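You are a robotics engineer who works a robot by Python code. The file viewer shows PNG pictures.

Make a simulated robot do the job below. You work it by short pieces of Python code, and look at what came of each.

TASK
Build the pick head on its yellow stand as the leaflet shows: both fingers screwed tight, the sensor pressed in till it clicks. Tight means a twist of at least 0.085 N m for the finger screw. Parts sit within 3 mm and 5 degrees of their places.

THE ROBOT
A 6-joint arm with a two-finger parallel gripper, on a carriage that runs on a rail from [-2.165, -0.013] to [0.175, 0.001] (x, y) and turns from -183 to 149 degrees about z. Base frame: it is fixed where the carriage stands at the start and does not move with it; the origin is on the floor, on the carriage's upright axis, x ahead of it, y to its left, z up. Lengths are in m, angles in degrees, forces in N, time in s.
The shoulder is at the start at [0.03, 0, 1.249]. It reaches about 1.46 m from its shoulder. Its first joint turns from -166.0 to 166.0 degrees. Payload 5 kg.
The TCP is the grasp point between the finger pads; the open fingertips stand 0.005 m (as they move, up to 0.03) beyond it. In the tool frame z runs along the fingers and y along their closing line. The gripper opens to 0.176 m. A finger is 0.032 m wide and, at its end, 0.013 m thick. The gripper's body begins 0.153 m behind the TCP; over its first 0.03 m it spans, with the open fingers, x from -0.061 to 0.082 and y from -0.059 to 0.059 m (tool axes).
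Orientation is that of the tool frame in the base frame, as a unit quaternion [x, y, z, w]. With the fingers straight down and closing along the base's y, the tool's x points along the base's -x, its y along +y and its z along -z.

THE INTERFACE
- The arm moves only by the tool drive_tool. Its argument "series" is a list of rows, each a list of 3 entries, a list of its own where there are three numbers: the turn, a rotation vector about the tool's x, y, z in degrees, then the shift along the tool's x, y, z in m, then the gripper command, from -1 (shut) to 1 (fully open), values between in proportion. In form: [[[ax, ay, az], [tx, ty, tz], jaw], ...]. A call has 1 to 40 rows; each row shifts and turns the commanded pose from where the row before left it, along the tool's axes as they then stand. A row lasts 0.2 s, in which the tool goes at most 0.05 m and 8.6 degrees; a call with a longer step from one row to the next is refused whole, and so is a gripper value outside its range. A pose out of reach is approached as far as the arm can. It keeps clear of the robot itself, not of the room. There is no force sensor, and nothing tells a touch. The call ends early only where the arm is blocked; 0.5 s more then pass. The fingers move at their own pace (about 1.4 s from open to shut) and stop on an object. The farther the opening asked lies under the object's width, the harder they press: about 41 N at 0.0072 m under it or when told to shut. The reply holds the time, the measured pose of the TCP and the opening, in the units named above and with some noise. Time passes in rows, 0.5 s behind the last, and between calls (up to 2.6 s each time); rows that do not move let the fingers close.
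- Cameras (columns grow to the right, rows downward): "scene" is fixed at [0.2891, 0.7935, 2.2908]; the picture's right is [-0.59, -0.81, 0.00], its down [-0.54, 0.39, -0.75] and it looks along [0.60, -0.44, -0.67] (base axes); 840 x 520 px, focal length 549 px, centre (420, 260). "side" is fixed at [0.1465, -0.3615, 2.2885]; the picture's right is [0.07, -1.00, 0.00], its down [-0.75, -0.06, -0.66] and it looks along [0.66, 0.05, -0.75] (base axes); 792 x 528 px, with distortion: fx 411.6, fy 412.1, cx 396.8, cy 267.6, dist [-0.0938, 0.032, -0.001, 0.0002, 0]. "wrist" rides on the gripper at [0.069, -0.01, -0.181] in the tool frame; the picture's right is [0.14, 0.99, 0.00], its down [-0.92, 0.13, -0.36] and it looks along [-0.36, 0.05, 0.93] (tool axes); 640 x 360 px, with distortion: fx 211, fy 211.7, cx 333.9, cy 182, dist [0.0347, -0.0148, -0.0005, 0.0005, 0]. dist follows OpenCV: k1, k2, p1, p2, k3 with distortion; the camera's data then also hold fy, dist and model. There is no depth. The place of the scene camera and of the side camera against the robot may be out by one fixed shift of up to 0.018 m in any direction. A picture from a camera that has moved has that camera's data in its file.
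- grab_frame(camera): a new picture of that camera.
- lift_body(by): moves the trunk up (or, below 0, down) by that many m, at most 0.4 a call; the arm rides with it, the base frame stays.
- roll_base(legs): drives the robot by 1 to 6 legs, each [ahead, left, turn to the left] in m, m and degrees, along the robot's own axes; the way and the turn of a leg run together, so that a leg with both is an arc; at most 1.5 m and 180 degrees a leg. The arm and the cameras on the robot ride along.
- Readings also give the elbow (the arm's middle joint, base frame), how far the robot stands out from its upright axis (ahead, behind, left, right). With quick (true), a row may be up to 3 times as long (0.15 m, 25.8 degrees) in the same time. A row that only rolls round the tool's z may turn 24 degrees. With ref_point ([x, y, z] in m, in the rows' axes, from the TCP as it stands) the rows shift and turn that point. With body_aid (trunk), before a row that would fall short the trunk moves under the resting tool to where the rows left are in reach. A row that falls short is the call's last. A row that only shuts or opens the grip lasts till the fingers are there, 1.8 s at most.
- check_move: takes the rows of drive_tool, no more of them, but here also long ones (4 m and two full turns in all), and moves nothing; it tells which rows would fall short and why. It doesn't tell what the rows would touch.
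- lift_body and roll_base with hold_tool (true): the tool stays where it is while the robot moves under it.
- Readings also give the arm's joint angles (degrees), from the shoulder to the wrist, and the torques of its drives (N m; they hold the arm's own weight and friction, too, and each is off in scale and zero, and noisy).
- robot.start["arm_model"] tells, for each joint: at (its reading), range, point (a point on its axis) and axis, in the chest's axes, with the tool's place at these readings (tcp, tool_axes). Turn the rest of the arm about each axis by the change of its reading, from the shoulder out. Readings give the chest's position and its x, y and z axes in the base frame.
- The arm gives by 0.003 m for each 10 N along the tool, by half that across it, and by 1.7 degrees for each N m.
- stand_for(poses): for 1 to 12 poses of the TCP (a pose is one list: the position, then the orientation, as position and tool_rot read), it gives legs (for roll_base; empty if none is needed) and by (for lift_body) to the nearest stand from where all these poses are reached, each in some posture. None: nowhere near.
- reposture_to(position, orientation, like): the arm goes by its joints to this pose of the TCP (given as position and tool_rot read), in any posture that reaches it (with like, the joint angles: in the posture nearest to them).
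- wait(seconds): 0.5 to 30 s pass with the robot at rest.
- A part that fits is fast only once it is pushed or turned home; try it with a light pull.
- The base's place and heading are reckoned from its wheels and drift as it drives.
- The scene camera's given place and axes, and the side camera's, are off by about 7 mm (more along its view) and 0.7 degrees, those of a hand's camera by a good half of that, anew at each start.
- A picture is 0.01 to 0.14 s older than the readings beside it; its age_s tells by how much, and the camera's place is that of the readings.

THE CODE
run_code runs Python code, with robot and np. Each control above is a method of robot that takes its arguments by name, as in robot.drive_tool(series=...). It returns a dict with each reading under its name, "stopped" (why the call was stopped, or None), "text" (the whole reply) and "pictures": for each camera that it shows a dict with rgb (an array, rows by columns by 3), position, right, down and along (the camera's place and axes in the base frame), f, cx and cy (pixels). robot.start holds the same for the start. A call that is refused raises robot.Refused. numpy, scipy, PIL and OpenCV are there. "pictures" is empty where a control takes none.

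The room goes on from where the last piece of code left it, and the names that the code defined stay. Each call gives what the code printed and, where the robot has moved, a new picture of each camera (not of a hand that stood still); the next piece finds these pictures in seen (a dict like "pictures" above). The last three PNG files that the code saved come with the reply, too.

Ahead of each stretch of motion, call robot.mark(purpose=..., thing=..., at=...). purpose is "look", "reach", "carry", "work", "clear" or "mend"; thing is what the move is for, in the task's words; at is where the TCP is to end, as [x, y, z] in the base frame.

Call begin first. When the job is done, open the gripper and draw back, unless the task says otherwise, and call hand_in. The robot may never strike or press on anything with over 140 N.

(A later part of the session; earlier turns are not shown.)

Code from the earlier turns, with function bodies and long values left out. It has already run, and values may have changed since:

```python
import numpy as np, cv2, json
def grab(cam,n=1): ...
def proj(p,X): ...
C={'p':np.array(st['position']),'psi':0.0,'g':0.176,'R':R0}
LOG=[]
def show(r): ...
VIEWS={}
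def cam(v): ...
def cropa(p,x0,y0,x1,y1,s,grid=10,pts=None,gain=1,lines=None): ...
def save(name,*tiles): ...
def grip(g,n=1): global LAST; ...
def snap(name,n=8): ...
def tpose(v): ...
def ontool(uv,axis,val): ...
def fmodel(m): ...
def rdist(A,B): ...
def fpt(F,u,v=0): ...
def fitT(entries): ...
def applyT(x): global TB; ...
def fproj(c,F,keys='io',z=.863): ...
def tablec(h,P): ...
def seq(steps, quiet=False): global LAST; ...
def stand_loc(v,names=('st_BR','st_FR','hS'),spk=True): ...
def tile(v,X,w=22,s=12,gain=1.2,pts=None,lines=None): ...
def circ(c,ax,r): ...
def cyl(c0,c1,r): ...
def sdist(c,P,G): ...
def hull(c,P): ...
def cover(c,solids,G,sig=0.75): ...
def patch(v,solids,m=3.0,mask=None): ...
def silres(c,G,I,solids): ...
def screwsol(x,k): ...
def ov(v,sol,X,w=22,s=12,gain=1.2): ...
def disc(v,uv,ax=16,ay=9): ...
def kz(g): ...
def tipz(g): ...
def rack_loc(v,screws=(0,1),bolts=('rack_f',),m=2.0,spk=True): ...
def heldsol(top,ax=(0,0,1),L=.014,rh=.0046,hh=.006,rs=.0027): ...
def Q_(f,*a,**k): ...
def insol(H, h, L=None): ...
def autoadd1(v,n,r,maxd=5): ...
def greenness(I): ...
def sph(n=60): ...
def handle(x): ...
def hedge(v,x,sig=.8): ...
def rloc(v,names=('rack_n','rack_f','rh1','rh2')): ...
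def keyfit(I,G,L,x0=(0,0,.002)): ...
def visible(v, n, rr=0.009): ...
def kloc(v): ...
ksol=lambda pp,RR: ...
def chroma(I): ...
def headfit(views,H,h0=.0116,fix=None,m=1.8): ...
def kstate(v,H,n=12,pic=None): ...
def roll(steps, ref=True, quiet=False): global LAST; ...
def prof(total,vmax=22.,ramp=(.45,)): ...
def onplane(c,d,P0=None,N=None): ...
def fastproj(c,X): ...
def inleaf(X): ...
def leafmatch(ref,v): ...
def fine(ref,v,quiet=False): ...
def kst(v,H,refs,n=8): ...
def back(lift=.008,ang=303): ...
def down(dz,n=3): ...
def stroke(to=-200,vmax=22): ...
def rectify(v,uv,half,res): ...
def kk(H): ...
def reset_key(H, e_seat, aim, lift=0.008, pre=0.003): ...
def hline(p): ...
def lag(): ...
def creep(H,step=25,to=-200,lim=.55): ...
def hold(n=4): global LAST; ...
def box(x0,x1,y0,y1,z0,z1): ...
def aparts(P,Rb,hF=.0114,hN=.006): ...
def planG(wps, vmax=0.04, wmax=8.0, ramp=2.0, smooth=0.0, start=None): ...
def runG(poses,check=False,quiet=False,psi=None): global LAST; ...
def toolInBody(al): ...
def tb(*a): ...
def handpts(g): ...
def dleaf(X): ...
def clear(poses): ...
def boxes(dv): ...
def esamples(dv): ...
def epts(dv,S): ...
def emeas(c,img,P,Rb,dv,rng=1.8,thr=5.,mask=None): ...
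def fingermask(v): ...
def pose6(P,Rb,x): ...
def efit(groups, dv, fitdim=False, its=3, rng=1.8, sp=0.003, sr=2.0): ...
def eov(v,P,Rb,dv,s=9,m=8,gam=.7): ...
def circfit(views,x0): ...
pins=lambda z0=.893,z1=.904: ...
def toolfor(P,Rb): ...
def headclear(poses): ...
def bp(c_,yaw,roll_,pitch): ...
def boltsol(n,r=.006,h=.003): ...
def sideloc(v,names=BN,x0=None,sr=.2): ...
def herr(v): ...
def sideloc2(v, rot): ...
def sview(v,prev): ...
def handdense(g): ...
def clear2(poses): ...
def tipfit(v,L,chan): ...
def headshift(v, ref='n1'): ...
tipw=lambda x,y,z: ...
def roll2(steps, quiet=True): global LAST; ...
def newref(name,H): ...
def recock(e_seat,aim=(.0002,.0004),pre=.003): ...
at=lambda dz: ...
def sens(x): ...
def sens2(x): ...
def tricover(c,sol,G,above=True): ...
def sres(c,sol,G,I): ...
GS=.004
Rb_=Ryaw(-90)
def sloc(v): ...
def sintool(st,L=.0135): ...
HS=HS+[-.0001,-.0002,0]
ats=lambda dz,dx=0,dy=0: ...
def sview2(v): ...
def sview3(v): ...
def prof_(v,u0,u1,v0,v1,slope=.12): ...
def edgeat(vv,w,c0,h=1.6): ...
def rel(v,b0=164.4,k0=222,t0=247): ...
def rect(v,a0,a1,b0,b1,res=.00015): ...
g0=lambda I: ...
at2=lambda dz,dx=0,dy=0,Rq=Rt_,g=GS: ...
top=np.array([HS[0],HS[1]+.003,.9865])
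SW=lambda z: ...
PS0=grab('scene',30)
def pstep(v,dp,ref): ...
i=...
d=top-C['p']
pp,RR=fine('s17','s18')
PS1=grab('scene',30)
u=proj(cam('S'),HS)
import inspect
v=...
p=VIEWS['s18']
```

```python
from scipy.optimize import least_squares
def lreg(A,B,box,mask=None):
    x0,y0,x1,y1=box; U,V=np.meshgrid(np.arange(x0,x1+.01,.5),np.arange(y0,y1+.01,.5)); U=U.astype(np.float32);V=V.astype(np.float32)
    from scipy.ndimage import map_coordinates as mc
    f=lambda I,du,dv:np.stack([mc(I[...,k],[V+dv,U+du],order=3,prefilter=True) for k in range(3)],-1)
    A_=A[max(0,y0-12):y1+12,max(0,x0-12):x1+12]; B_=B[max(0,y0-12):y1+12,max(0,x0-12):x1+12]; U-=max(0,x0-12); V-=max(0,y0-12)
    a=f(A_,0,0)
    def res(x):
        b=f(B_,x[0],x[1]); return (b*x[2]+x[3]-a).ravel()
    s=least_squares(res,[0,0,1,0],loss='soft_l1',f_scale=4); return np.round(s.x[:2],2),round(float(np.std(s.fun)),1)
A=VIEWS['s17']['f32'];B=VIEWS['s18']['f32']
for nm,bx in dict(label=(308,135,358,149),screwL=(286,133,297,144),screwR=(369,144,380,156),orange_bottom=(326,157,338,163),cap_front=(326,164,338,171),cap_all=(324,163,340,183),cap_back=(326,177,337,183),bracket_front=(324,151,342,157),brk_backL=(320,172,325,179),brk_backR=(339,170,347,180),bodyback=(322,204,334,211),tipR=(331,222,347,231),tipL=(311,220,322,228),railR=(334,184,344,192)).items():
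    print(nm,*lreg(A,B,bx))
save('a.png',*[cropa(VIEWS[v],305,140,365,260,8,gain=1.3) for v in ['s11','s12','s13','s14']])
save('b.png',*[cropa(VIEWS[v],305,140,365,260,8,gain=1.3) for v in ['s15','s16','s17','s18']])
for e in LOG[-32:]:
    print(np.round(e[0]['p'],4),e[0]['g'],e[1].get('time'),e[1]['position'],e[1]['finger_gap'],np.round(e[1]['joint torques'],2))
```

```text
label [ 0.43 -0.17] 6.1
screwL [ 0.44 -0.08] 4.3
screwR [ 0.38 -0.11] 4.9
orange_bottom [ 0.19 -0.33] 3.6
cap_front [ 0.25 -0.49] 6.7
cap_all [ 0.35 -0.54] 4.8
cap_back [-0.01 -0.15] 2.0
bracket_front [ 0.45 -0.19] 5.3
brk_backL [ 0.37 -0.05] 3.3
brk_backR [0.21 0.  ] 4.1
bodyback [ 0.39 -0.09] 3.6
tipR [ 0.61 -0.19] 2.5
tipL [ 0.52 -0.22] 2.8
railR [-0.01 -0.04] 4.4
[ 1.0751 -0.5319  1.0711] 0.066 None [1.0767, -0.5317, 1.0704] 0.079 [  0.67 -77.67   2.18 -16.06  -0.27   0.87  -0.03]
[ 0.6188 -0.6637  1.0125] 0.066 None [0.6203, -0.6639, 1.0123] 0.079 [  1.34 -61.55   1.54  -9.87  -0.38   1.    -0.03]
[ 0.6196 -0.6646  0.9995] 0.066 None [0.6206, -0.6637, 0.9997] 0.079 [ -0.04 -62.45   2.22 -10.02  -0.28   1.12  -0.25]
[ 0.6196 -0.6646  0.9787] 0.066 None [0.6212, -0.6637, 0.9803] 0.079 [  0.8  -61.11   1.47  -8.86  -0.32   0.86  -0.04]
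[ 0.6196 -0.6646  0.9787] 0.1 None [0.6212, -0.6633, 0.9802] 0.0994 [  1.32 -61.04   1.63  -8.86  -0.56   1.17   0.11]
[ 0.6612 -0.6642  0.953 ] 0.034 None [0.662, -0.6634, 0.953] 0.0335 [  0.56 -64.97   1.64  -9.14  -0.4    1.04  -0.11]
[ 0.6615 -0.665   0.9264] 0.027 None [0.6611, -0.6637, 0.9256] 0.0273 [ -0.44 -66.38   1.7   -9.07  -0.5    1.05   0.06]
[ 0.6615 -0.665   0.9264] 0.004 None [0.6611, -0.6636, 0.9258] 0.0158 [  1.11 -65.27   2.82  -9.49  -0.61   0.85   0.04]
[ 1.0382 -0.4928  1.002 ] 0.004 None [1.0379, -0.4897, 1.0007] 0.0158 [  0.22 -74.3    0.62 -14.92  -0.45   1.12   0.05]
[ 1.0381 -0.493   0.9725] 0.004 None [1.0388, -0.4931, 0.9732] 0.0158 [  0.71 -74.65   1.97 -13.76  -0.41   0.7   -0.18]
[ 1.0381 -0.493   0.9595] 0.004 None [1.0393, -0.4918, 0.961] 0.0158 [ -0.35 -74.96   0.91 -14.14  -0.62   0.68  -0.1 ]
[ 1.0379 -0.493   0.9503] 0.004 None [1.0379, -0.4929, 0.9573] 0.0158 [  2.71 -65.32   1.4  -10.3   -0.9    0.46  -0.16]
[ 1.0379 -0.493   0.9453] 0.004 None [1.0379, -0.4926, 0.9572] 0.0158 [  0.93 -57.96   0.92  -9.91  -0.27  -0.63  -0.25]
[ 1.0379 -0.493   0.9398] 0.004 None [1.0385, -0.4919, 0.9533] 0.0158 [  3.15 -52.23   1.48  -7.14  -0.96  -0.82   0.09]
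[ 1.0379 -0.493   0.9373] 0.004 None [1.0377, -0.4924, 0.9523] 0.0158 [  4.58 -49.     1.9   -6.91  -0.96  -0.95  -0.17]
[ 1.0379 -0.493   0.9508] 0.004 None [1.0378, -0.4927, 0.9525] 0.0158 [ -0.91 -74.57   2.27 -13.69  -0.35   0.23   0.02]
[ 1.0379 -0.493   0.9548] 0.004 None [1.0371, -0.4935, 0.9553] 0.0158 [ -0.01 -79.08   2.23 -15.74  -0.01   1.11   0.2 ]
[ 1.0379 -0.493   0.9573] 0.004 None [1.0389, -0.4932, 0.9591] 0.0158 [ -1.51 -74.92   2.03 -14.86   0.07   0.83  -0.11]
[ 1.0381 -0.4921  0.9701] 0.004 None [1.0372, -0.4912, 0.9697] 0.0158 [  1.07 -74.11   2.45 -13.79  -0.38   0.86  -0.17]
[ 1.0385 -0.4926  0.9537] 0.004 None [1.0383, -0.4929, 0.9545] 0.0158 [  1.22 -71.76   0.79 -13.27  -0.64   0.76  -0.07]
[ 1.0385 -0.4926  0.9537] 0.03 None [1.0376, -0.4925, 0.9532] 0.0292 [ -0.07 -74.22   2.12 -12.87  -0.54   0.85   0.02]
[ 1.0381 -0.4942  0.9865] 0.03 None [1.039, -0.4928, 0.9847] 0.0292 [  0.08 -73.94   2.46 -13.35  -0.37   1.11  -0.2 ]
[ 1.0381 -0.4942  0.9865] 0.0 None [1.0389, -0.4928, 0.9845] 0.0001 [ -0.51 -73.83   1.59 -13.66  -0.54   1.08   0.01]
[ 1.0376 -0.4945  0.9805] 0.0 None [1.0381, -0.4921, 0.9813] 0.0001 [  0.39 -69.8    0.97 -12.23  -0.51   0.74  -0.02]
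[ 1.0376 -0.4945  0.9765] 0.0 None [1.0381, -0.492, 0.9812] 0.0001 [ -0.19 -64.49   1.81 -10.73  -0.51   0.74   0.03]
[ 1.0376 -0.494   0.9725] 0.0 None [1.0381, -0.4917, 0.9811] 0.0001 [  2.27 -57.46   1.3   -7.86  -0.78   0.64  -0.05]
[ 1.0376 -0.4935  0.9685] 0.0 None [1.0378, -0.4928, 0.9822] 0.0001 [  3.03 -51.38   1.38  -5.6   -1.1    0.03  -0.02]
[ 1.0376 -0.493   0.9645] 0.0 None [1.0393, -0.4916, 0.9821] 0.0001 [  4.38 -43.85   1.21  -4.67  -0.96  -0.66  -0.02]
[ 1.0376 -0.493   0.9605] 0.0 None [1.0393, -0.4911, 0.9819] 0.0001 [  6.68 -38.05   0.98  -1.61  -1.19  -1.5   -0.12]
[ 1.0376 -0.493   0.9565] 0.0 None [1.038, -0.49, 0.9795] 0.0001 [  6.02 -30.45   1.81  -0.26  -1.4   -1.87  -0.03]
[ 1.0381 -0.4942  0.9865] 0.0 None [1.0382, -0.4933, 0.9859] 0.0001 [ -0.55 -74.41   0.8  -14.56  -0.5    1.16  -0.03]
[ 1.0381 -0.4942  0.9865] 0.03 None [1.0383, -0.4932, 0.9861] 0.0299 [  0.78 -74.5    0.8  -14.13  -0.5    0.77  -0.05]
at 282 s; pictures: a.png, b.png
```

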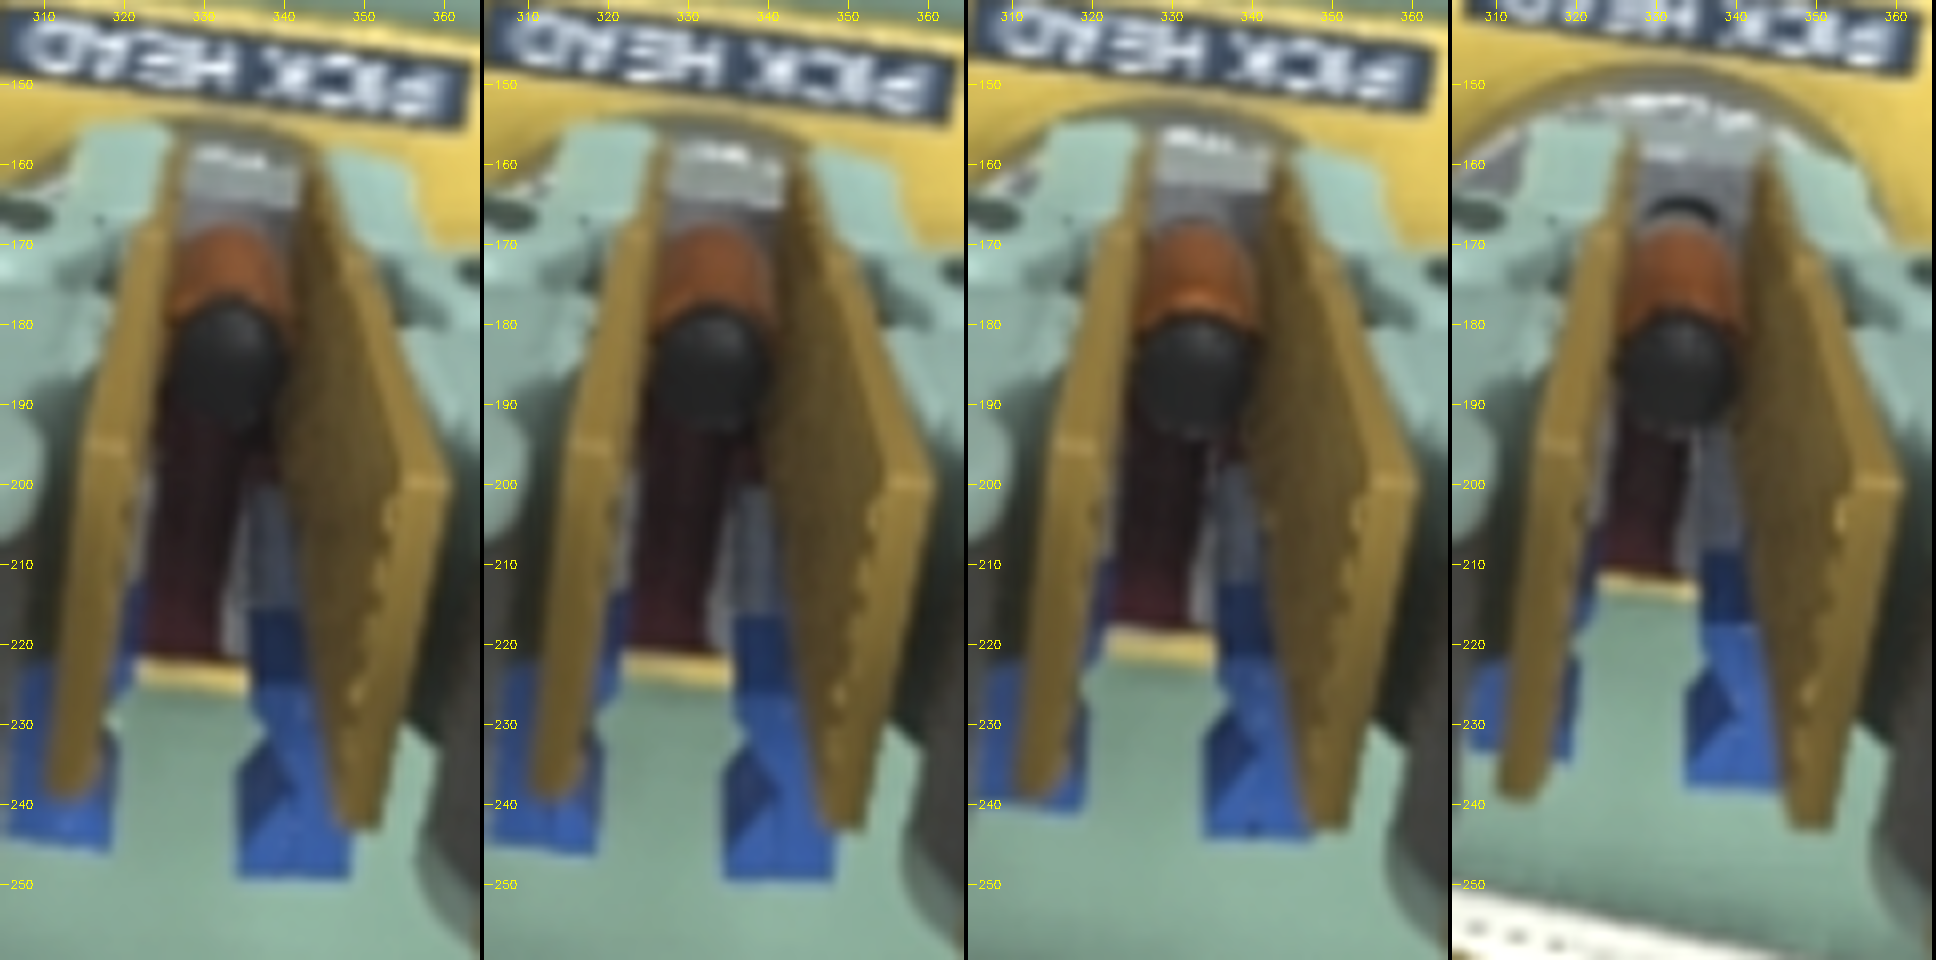

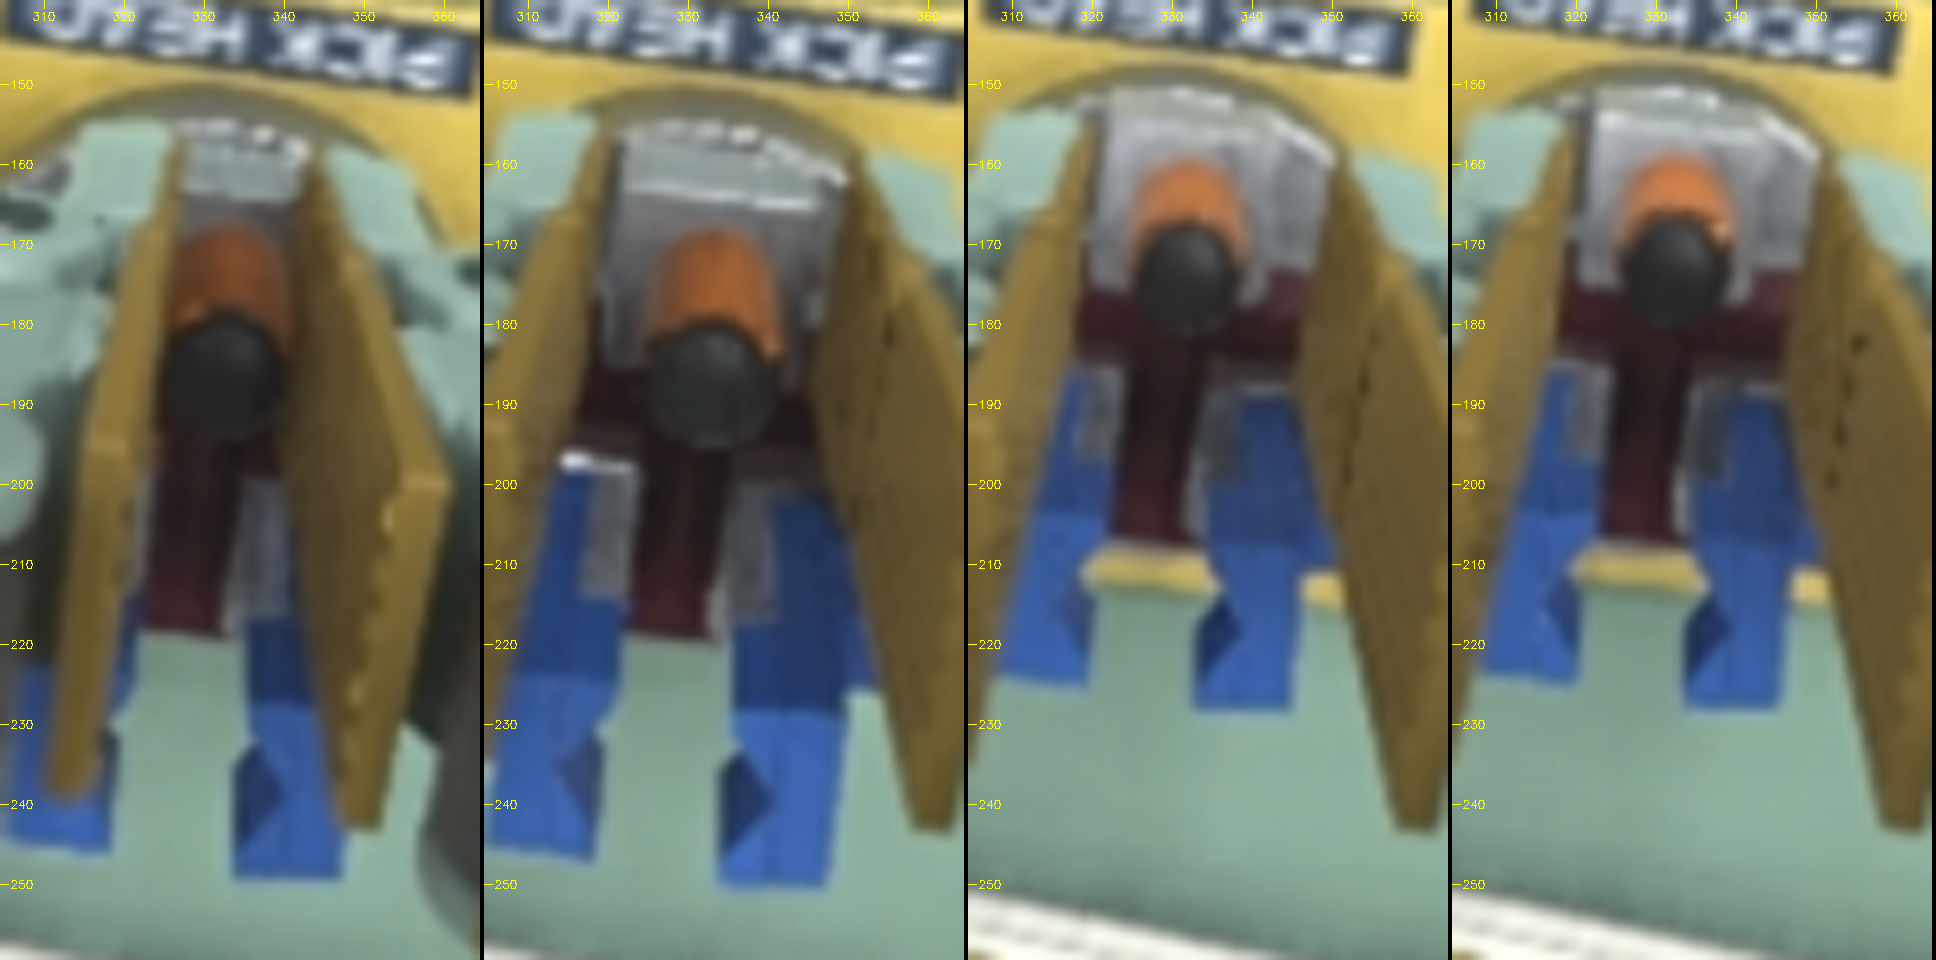

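```python
print(C['p'],C['R'].as_quat(),Rb_.as_quat(),C['g'])
tgt=np.array([1.0378,-0.4938,0.9560])
robot.mark(purpose='reach',thing='sensor',at=[float(x) for x in tgt])
r=runG(planG([(tgt,Rb_,0.024)],vmax=.015,ramp=1.),psi=-90)
p=Q_(snap,'s19',12); Q_(sloc,'s19'); pp,RR=fine('s18','s19',True)
print('true',np.round(pp*1e3,2),'tau',r['joint torques'])
save('a.png',*[cropa(VIEWS[v],305,140,365,260,8,gain=1.3) for v in ['s7','s12','s19']])
```

```text
[ 1.0381 -0.4942  0.9865] [0.7071 0.7071 0.     0.    ] [0.7071 0.7071 0.     0.    ] 0.03
t 283.9 pos [ 1.0379 -0.494   0.956 ] dev mm [ 0.1 -0.2  0. ] yaw -90.00 (cmd -90.00) tilt [-0.16 -0.16] gap 0.0278 stop None
   q [30.4, 58.8, 0.0, 69.9, -0.3, 51.4, 59.7] tau [0.16, -75.57, 2.09, -13.73, -0.48, 1.12, 0.01]
true [1038.49 -494.1   955.35] tau [0.16, -75.57, 2.09, -13.73, -0.48, 1.12, 0.01]
at 284 s; pictures: scene, wrist, side, a.png
```

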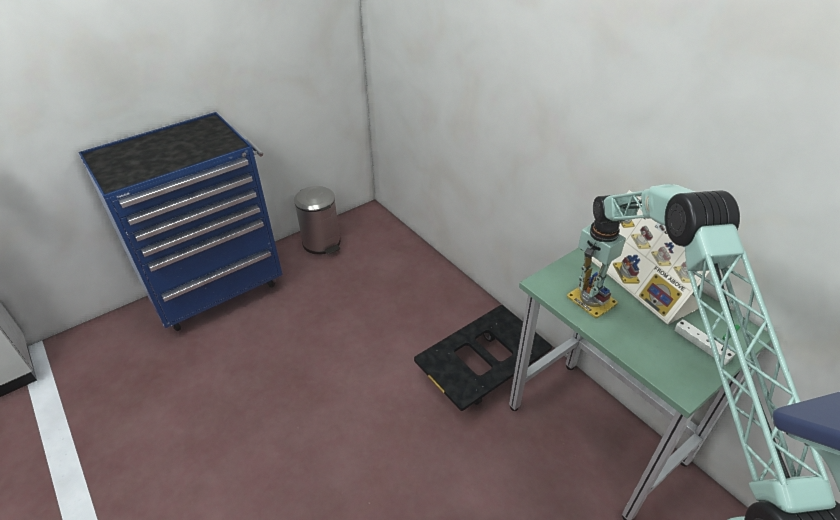

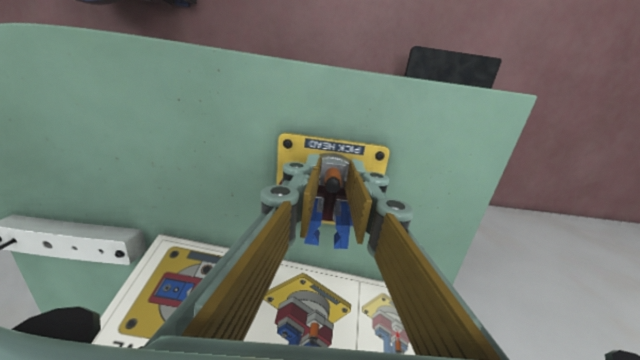

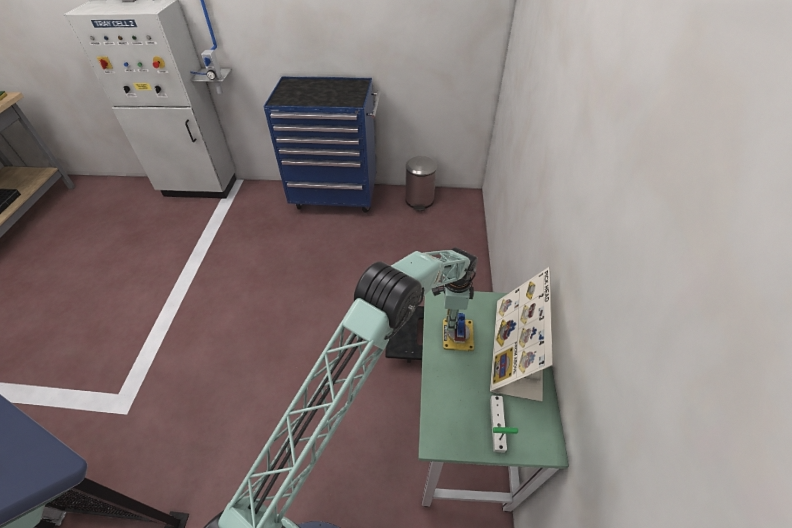

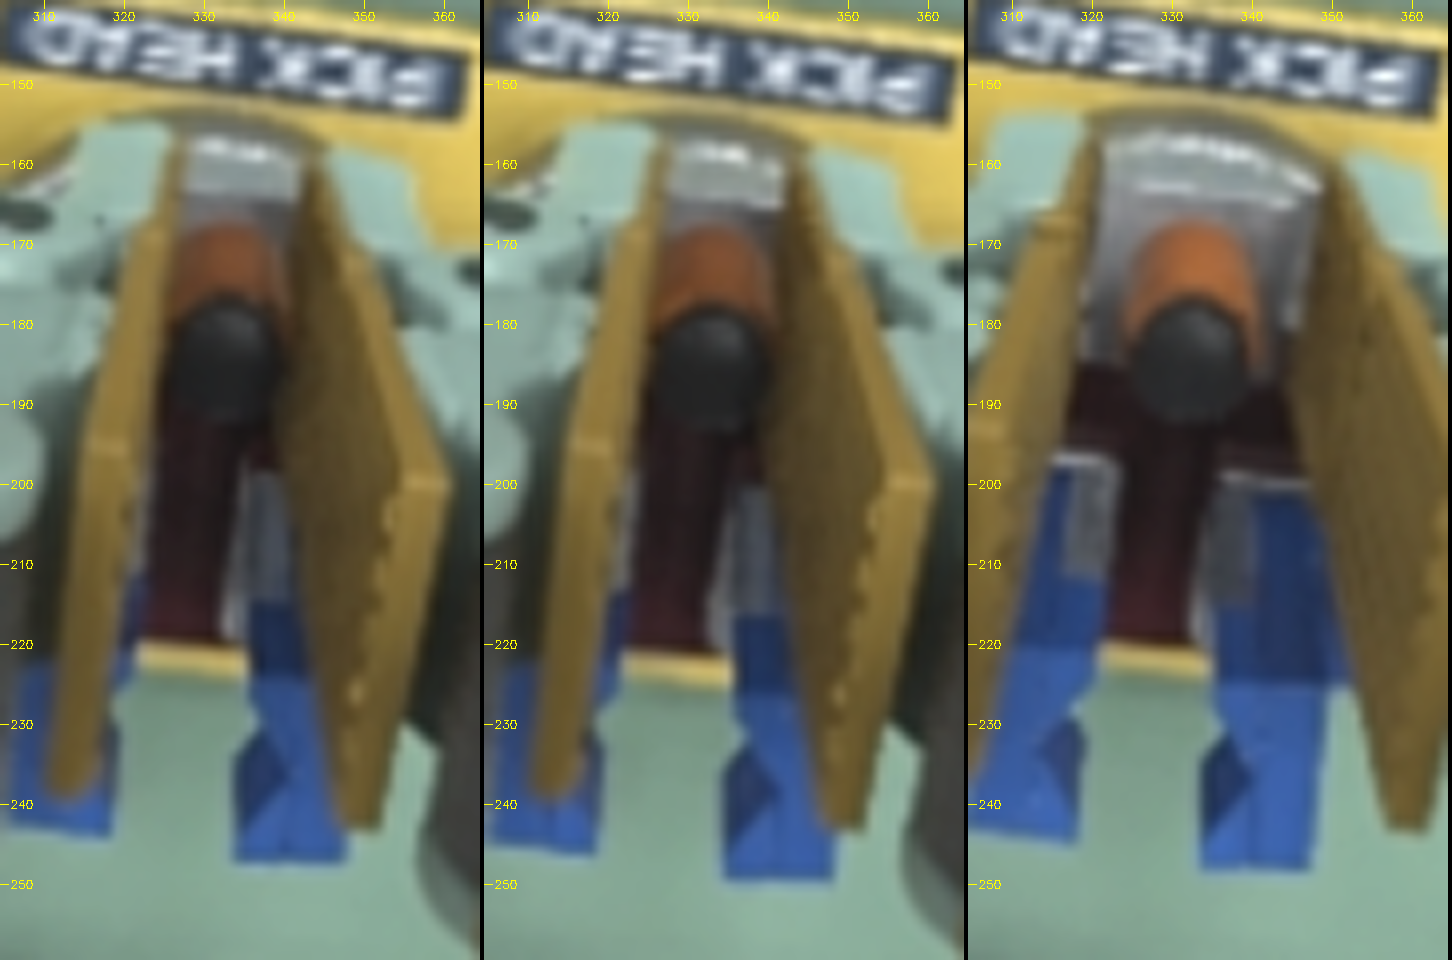

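```python
for a in ['s7','s11','s12']:
    print(a,'orange',*lreg(VIEWS[a]['f32'],VIEWS['s19']['f32'],(329,166,337,173)),'cap',*lreg(VIEWS[a]['f32'],VIEWS['s19']['f32'],(327,175,339,183)),'label',*lreg(VIEWS[a]['f32'],VIEWS['s19']['f32'],(310,143,358,153)))
r=seq([((-.0004,0,0),0,GS),((0,0,0),0,GS)])
p=Q_(snap,'s20',12); Q_(sloc,'s20'); pp,RR=fine('s19','s20',True)
print('true',np.round(pp*1e3,2),'cmd',C['p'])
def rel2(a,b):
    A=VIEWS[a]['f32'];B=VIEWS[b]['f32']
    for nm,bx in dict(label=(310,143,358,153),orange_bottom=(329,165,337,171),cap_front=(328,174,338,181),bracket_front=(329,160,340,165),bodyback=(323,217,333,222),tipR=(332,244,349,252),tipL=(308,241,320,248)).items():
        print('  ',nm,*lreg(A,B,bx))
rel2('s19','s20'); rel('s19',163.5); rel('s20',163.5)
save('a.png',*[cropa(VIEWS[v],305,140,365,260,8,gain=1.3) for v in ['s11','s19','s20']])
```

```text
s7 orange [-0.03 -0.14] 3.6 cap [-0.09  0.14] 4.3 label [ 0.52 -0.33] 10.0
s11 orange [-0.15 -0.58] 4.0 cap [-0.16 -0.01] 4.0 label [ 0.46 -1.46] 11.6
s12 orange [-0.09 -0.45] 3.4 cap [-0.18 -0.52] 4.7 label [ 0.16 -0.85] 7.1
t 284.7 pos [ 1.0377 -0.4939  0.9559] dev mm [ 0.3 -0.1 -0.1] yaw -90.00 (cmd -90.00) tilt [-0.16 -0.16] gap 0.0161 stop None
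   q [30.4, 58.8, 0.0, 69.9, -0.3, 51.4, 59.7] tau [-0.35, -75.49, 1.94, -12.22, -0.35, 0.87, 0.03]
true [1038.35 -494.05  955.29] cmd [ 1.0374 -0.4938  0.956 ]
   label [0.09 0.04] 3.3
   orange_bottom [0.06 0.05] 5.1
   cap_front [-0.01 -0.1 ] 5.1
   bracket_front [-0.35 -0.23] 6.7
   bodyback [ 0.05 -0.  ] 2.5
   tipR [ 0.1  -0.01] 3.6
   tipL [ 0.03 -0.05] 3.9
s19 hand z 0.86 | orange bottom 167.47 cap 176.34 bracket edge 164.19 diff 3.29 back 221.12 tips 247.33 | vs stand: bracket 1.42 back edge 0.42 tips 1.73
s20 hand z 0.80 | orange bottom 167.47 cap 176.18 bracket edge 163.79 diff 3.68 back 221.10 tips 247.32 | vs stand: bracket 0.96 back edge 0.34 tips 1.63
at 285 s; pictures: scene, wrist, side, a.png
```

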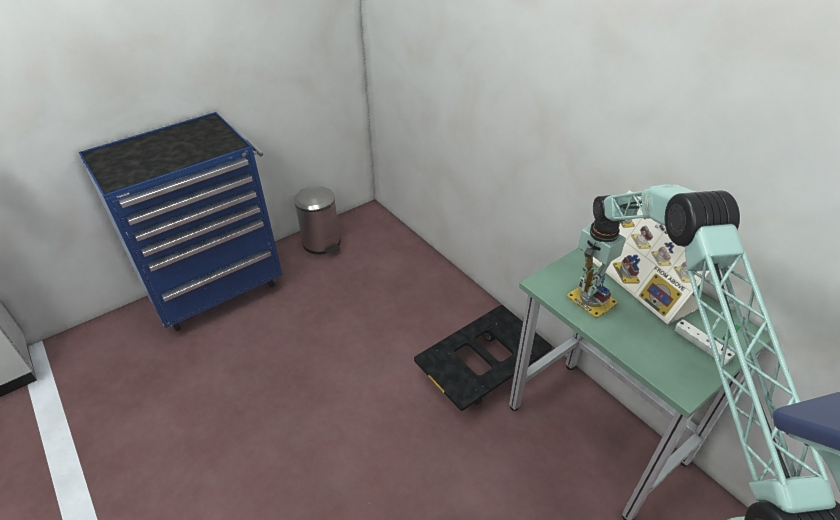

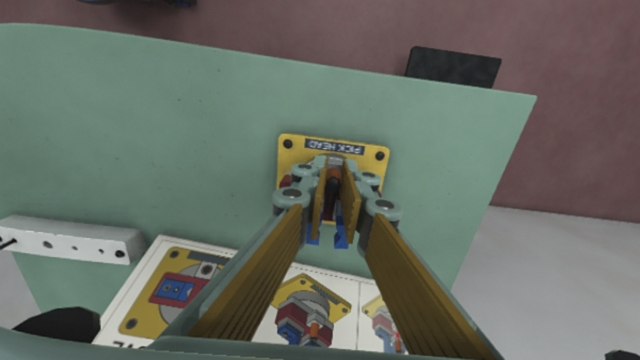

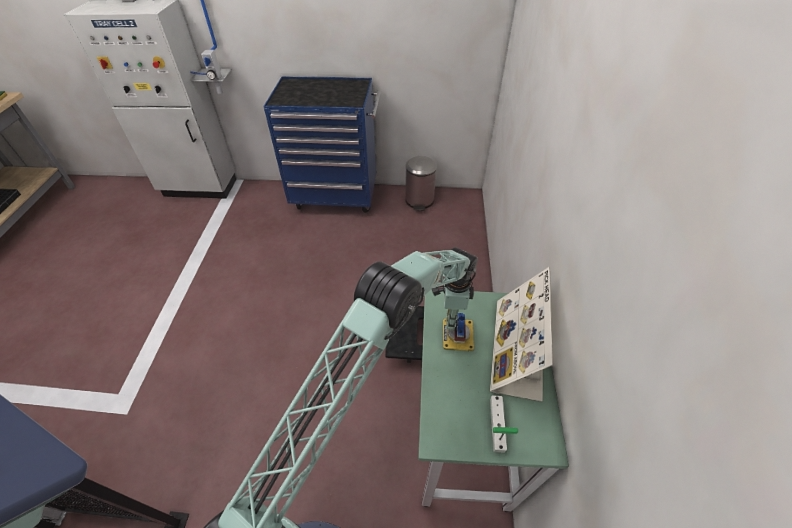

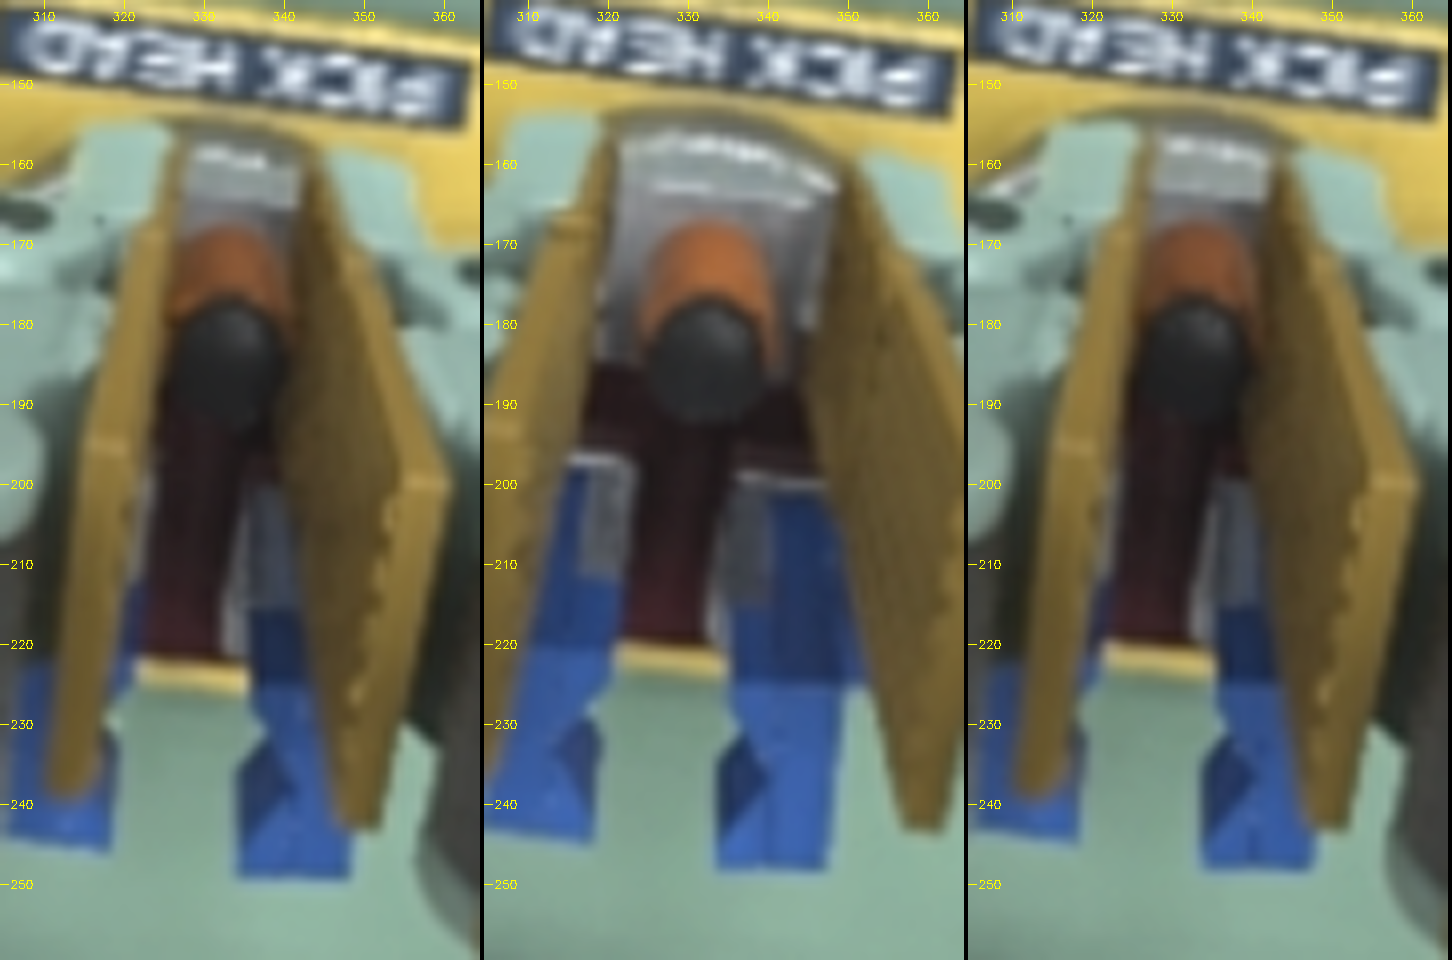

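```python
robot.mark(purpose='work',thing='sensor',at=[float(x) for x in C['p']+[0,0,.002]])
r=seq([((0,0,.001),0,GS),((0,0,.001),0,GS)])
p=Q_(snap,'s21',12); Q_(sloc,'s21'); pp,RR=fine('s20','s21',True)
print('true',np.round(pp*1e3,2),'cmd',C['p'])
rel2('s20','s21'); rel('s21',163.5)
save('a.png',*[cropa(VIEWS[v],305,140,365,260,8,gain=1.3) for v in ['s20','s21']])
```

```text
t 285.3 pos [ 1.0377 -0.4939  0.9561] dev mm [ 0.3 -0.1 -1.9] yaw -90.00 (cmd -90.00) tilt [-0.16 -0.16] gap 0.0161 stop None
   q [30.4, 58.8, 0.0, 69.9, -0.3, 51.4, 59.6] tau [0.68, -79.24, 1.38, -14.9, -0.37, 1.02, 0.11]
true [1038.35 -494.09  955.71] cmd [ 1.0374 -0.4938  0.958 ]
   label [-0.05  0.03] 1.9
   orange_bottom [-0.01 -0.01] 1.2
   cap_front [-0.    0.01] 1.9
   bracket_front [-0.   -0.01] 1.8
   bodyback [ 0.01 -0.04] 2.0
   tipR [-0.02  0.02] 1.1
   tipL [-0.01  0.03] 1.5
s21 hand z 1.21 | orange bottom 167.45 cap 176.32 bracket edge 163.79 diff 3.67 back 221.05 tips 247.38 | vs stand: bracket 1.06 back edge 0.42 tips 2.01
at 285 s; pictures: scene, wrist, side, a.png
```

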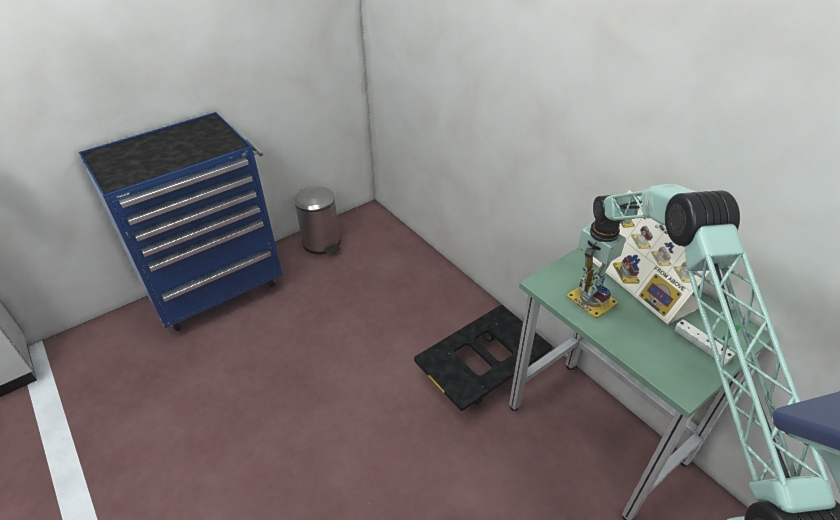

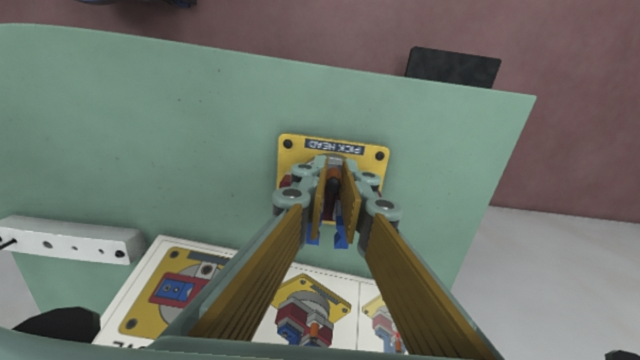

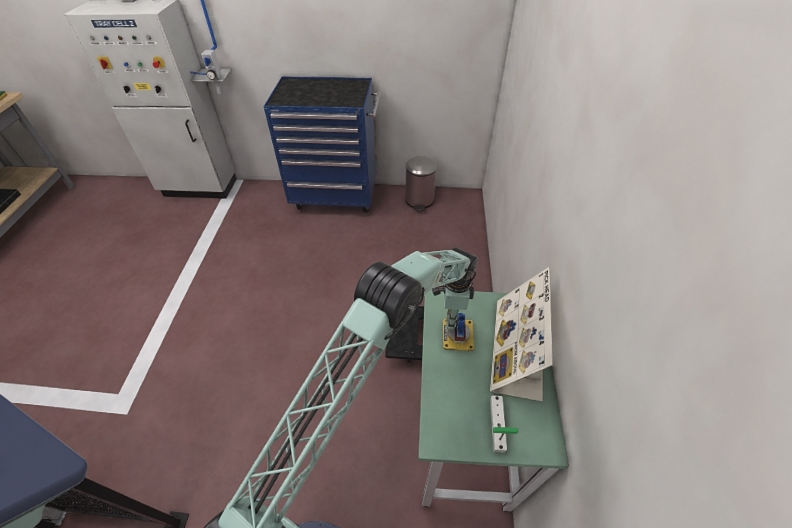

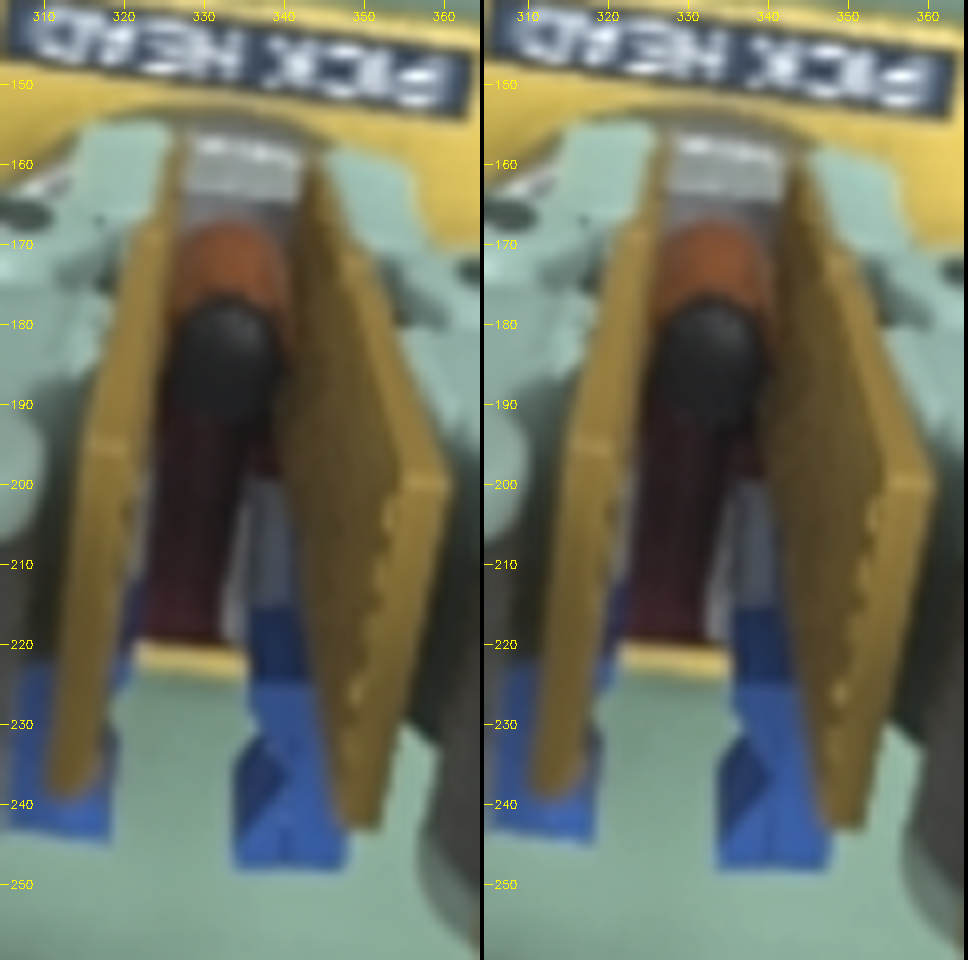

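```python
for i in range(1,len(LOG)):
    a,b=LOG[i-1],LOG[i]; d=b[0]['p']-a[0]['p']
    if 0.0004<abs(d[2])<0.0065 and np.linalg.norm(d[:2])<.004:
        print(i,np.round(b[0]['p'],4),'g',b[0]['g'],'dcmd z %.1f'%(d[2]*1e3),'dread %.1f'%((b[1]['position'][2]-a[1]['position'][2])*1e3),'tau2 %.1f -> %.1f'%(a[1]['joint torques'][1],b[1]['joint torques'][1]))
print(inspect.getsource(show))
```

```text
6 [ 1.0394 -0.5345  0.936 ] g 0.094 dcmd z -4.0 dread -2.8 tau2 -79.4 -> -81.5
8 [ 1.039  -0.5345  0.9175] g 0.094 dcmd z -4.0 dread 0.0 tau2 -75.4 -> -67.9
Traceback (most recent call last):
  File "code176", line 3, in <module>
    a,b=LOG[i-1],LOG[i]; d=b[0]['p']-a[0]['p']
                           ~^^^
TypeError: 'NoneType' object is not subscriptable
at 285 s; pictures: none, as the robot has not moved
```

```python
for i in range(1,len(LOG)):
    a,b=LOG[i-1],LOG[i]
    try: d=b[0]['p']-a[0]['p']
    except Exception: continue
    if 0.0004<abs(d[2])<0.0065 and np.linalg.norm(d[:2])<.004:
        print(i,np.round(b[0]['p'],4),'g',b[0]['g'],'dcmd z %.1f'%(d[2]*1e3),'dread %.1f'%((b[1]['position'][2]-a[1]['position'][2])*1e3),'tau2 %.1f -> %.1f'%(a[1]['joint torques'][1],b[1]['joint torques'][1]))
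```

```text
6 [ 1.0394 -0.5345  0.936 ] g 0.094 dcmd z -4.0 dread -2.8 tau2 -79.4 -> -81.5
8 [ 1.039  -0.5345  0.9175] g 0.094 dcmd z -4.0 dread 0.0 tau2 -75.4 -> -67.9
16 [ 1.0085 -0.5313  0.9735] g 0.01 dcmd z -6.0 dread -5.5 tau2 -74.9 -> -74.5
18 [ 1.0088 -0.5317  0.96  ] g 0.01 dcmd z -4.0 dread 0.0 tau2 -69.8 -> -61.0
24 [ 1.065  -0.5304  0.9759] g 0.01 dcmd z -3.8 dread -1.6 tau2 -77.3 -> -78.3
33 [ 1.0821 -0.5303  0.986 ] g 0.0 dcmd z -3.0 dread -2.2 tau2 -78.5 -> -78.4
50 [ 0.9967 -0.5311  1.0718] g 0.066 dcmd z -5.8 dread -4.9 tau2 -72.1 -> -71.6
51 [ 0.9963 -0.531   1.0658] g 0.066 dcmd z -6.0 dread -4.5 tau2 -71.6 -> -68.7
82 [ 1.0375 -0.5228  0.9052] g 0.094 dcmd z -3.2 dread -0.3 tau2 -77.8 -> -69.9
83 [ 1.0375 -0.5228  0.9082] g 0.094 dcmd z 3.0 dread 0.1 tau2 -69.9 -> -72.7
95 [ 1.0738 -0.5304  1.0718] g 0.066 dcmd z 3.2 dread 0.0 tau2 -68.7 -> -72.8
96 [ 1.0757 -0.5303  1.0697] g 0.066 dcmd z -2.1 dread -2.3 tau2 -72.8 -> -78.0
97 [ 1.0745 -0.5316  1.0673] g 0.066 dcmd z -2.4 dread -1.1 tau2 -78.0 -> -72.0
126 [ 1.0379 -0.493   0.9453] g 0.004 dcmd z -5.0 dread -0.1 tau2 -65.3 -> -58.0
127 [ 1.0379 -0.493   0.9398] g 0.004 dcmd z -5.5 dread -3.9 tau2 -58.0 -> -52.2
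128 [ 1.0379 -0.493   0.9373] g 0.004 dcmd z -2.5 dread -1.0 tau2 -52.2 -> -49.0
130 [ 1.0379 -0.493   0.9548] g 0.004 dcmd z 4.0 dread 2.8 tau2 -74.6 -> -79.1
131 [ 1.0379 -0.493   0.9573] g 0.004 dcmd z 2.5 dread 3.8 tau2 -79.1 -> -74.9
137 [ 1.0376 -0.4945  0.9805] g 0.0 dcmd z -6.0 dread -3.2 tau2 -73.8 -> -69.8
138 [ 1.0376 -0.4945  0.9765] g 0.0 dcmd z -4.0 dread -0.1 tau2 -69.8 -> -64.5
139 [ 1.0376 -0.494   0.9725] g 0.0 dcmd z -4.0 dread -0.1 tau2 -64.5 -> -57.5
140 [ 1.0376 -0.4935  0.9685] g 0.0 dcmd z -4.0 dread 1.1 tau2 -57.5 -> -51.4
141 [ 1.0376 -0.493   0.9645] g 0.0 dcmd z -4.0 dread -0.1 tau2 -51.4 -> -43.9
142 [ 1.0376 -0.493   0.9605] g 0.0 dcmd z -4.0 dread -0.2 tau2 -43.9 -> -38.0
143 [ 1.0376 -0.493   0.9565] g 0.0 dcmd z -4.0 dread -2.4 tau2 -38.0 -> -30.4
148 [ 1.0374 -0.4938  0.958 ] g 0.004 dcmd z 2.0 dread 0.2 tau2 -75.5 -> -79.2
at 285 s; pictures: none, as the robot has not moved
```

```python
p0,R0_=tpose('s20'); p1,R1_=tpose('s21'); print('rot deg',np.round(np.degrees((R1_*R0_.inv()).as_rotvec()),3))
A=VIEWS['s20']['f32'];B=VIEWS['s21']['f32']
for nm,bx in dict(dolly=(405,42,425,62),dollyR=(485,52,505,72),benchcorner=(522,88,542,106),leafcorner=(152,228,175,248),rack=(120,235,150,265),screwL=(281,137,294,150),screwR=(374,150,387,163)).items(): print(nm,*lreg(A,B,bx))
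T=[]
for k in range(3):
    r=robot.wait(seconds=0.5); T.append(r['joint torques']); print(r['t'],r['position'],r['joint torques'])
print(np.round(np.mean(T,0),2))
p=Q_(snap,'s22',12); Q_(sloc,'s22'); pp,RR=fine('s20','s22',True); print('true',np.round(pp*1e3,2),'rot',np.round(np.degrees((RR*R0_.inv()).as_rotvec()),3))
rel2('s20','s22')
```

```text
rot deg [ 0.114 -0.03  -0.003]
dolly [-0.19  0.29] 1.6
dollyR [-0.3   0.35] 2.0
benchcorner [-0.5  0.1] 1.1
leafcorner [-0.01  0.08] 1.3
rack [-0.04  0.05] 1.7
screwL [0.01 0.02] 1.5
screwR [-0.06  0.  ] 3.3
285.9 [1.0377, -0.494, 0.9564] [0.96, -78.76, 0.38, -15.44, -0.35, 1.09, 0.05]
286.4 [1.0378, -0.494, 0.9564] [0.03, -78.87, 2.14, -15.55, -0.52, 1.01, 0.06]
286.9 [1.0378, -0.494, 0.9565] [-0.53, -79.72, 1.0, -14.27, -0.46, 0.81, 0.05]
[  0.15 -79.12   1.17 -15.09  -0.44   0.97   0.05]
true [1038.37 -494.14  955.77] rot [ 0.133 -0.036 -0.022]
   label [-0.07 -0.01] 1.1
   orange_bottom [-0.   -0.02] 0.9
   cap_front [0.01 0.04] 3.3
   bracket_front [-0.01 -0.01] 2.2
   bodyback [ 0.04 -0.11] 2.6
   tipR [-0.03  0.04] 1.3
   tipL [-0.02  0.11] 1.4
at 287 s; pictures: scene, wrist, side
```

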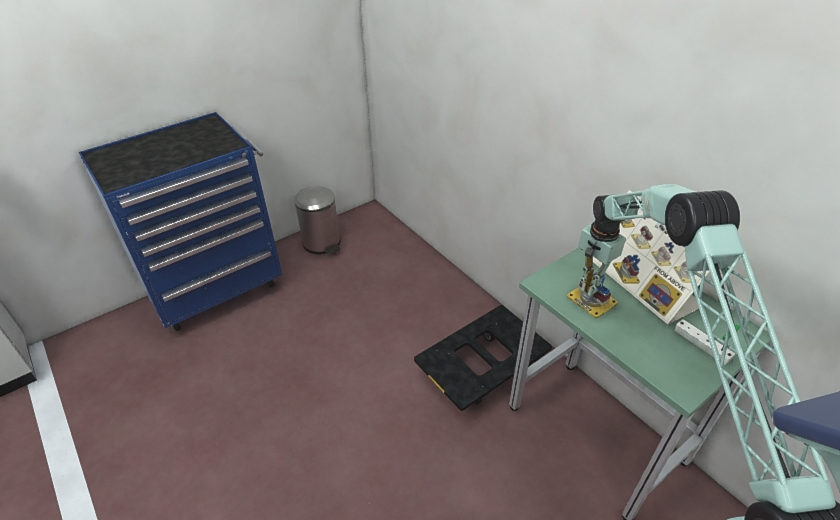

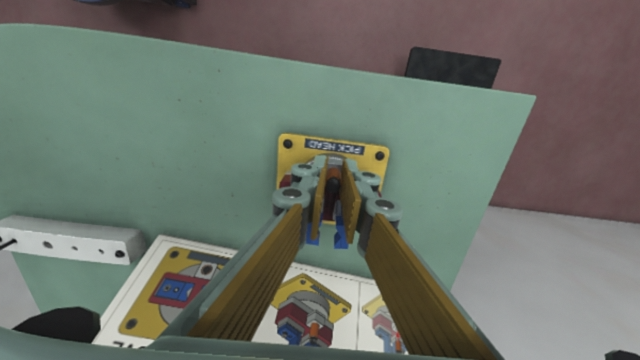

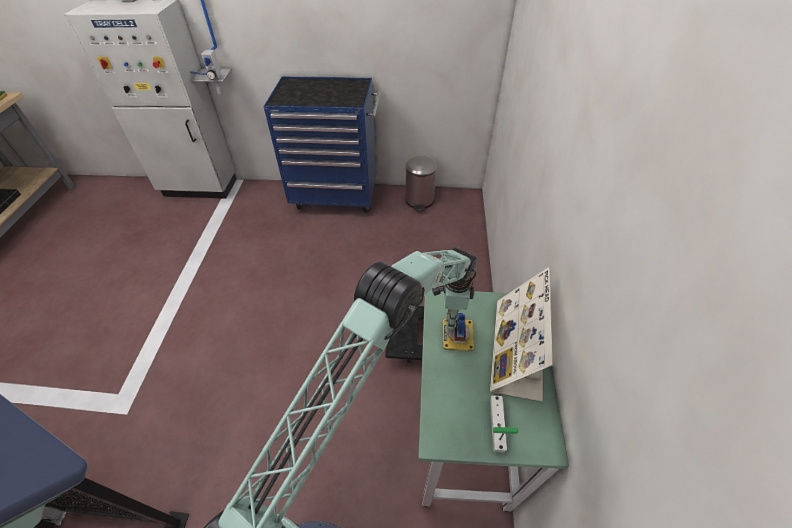

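```python
robot.mark(purpose='clear',thing='sensor',at=[1.0374,-0.4938,0.9555])
r=seq([((0,0,-.0014),0,GS),((0,0,-.0011),0,GS),((0,0,0),0,GS),((0,0,0),0,.03)])
p=Q_(snap,'s23',12); Q_(sloc,'s23'); pp,RR=fine('s19','s23',True); print('true',np.round(pp*1e3,2),'s19',np.round(tpose('s19')[0]*1e3,2))
rel2('s19','s23'); rel('s19',163.5); rel('s23',163.5)
save('a.png',*[cropa(VIEWS[v],305,140,365,260,8,gain=1.3) for v in ['s19','s23']])
```

```text
t 288.2 pos [ 1.0379 -0.4938  0.956 ] dev mm [0.5 0.  0.5] yaw -89.92 (cmd -90.00) tilt [-0.16 -0.32] gap 0.0293 stop None
   q [30.4, 58.8, 0.0, 70.0, -0.5, 51.3, 59.9] tau [0.0, -74.78, 2.18, -13.69, -0.31, 0.97, 0.11]
true [1038.58 -494.01  955.53] s19 [1038.49 -494.1   955.35]
   label [ 0.   -0.04] 2.8
   orange_bottom [ 0.18 -0.09] 2.4
   cap_front [ 0.13 -0.25] 2.3
   bracket_front [ 0.04 -0.04] 4.3
   bodyback [ 0.27 -0.22] 4.3
   tipR [ 0.18 -0.29] 2.5
   tipL [ 0.05 -0.38] 2.3
s19 hand z 0.86 | orange bottom 167.47 cap 176.34 bracket edge 164.19 diff 3.29 back 221.12 tips 247.33 | vs stand: bracket 1.42 back edge 0.42 tips 1.73
s23 hand z 1.05 | orange bottom 167.17 cap 176.09 bracket edge 163.71 diff 3.46 back 220.78 tips 246.88 | vs stand: bracket 0.95 back edge 0.19 tips 1.36
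at 288 s; pictures: scene, wrist, side, a.png
```

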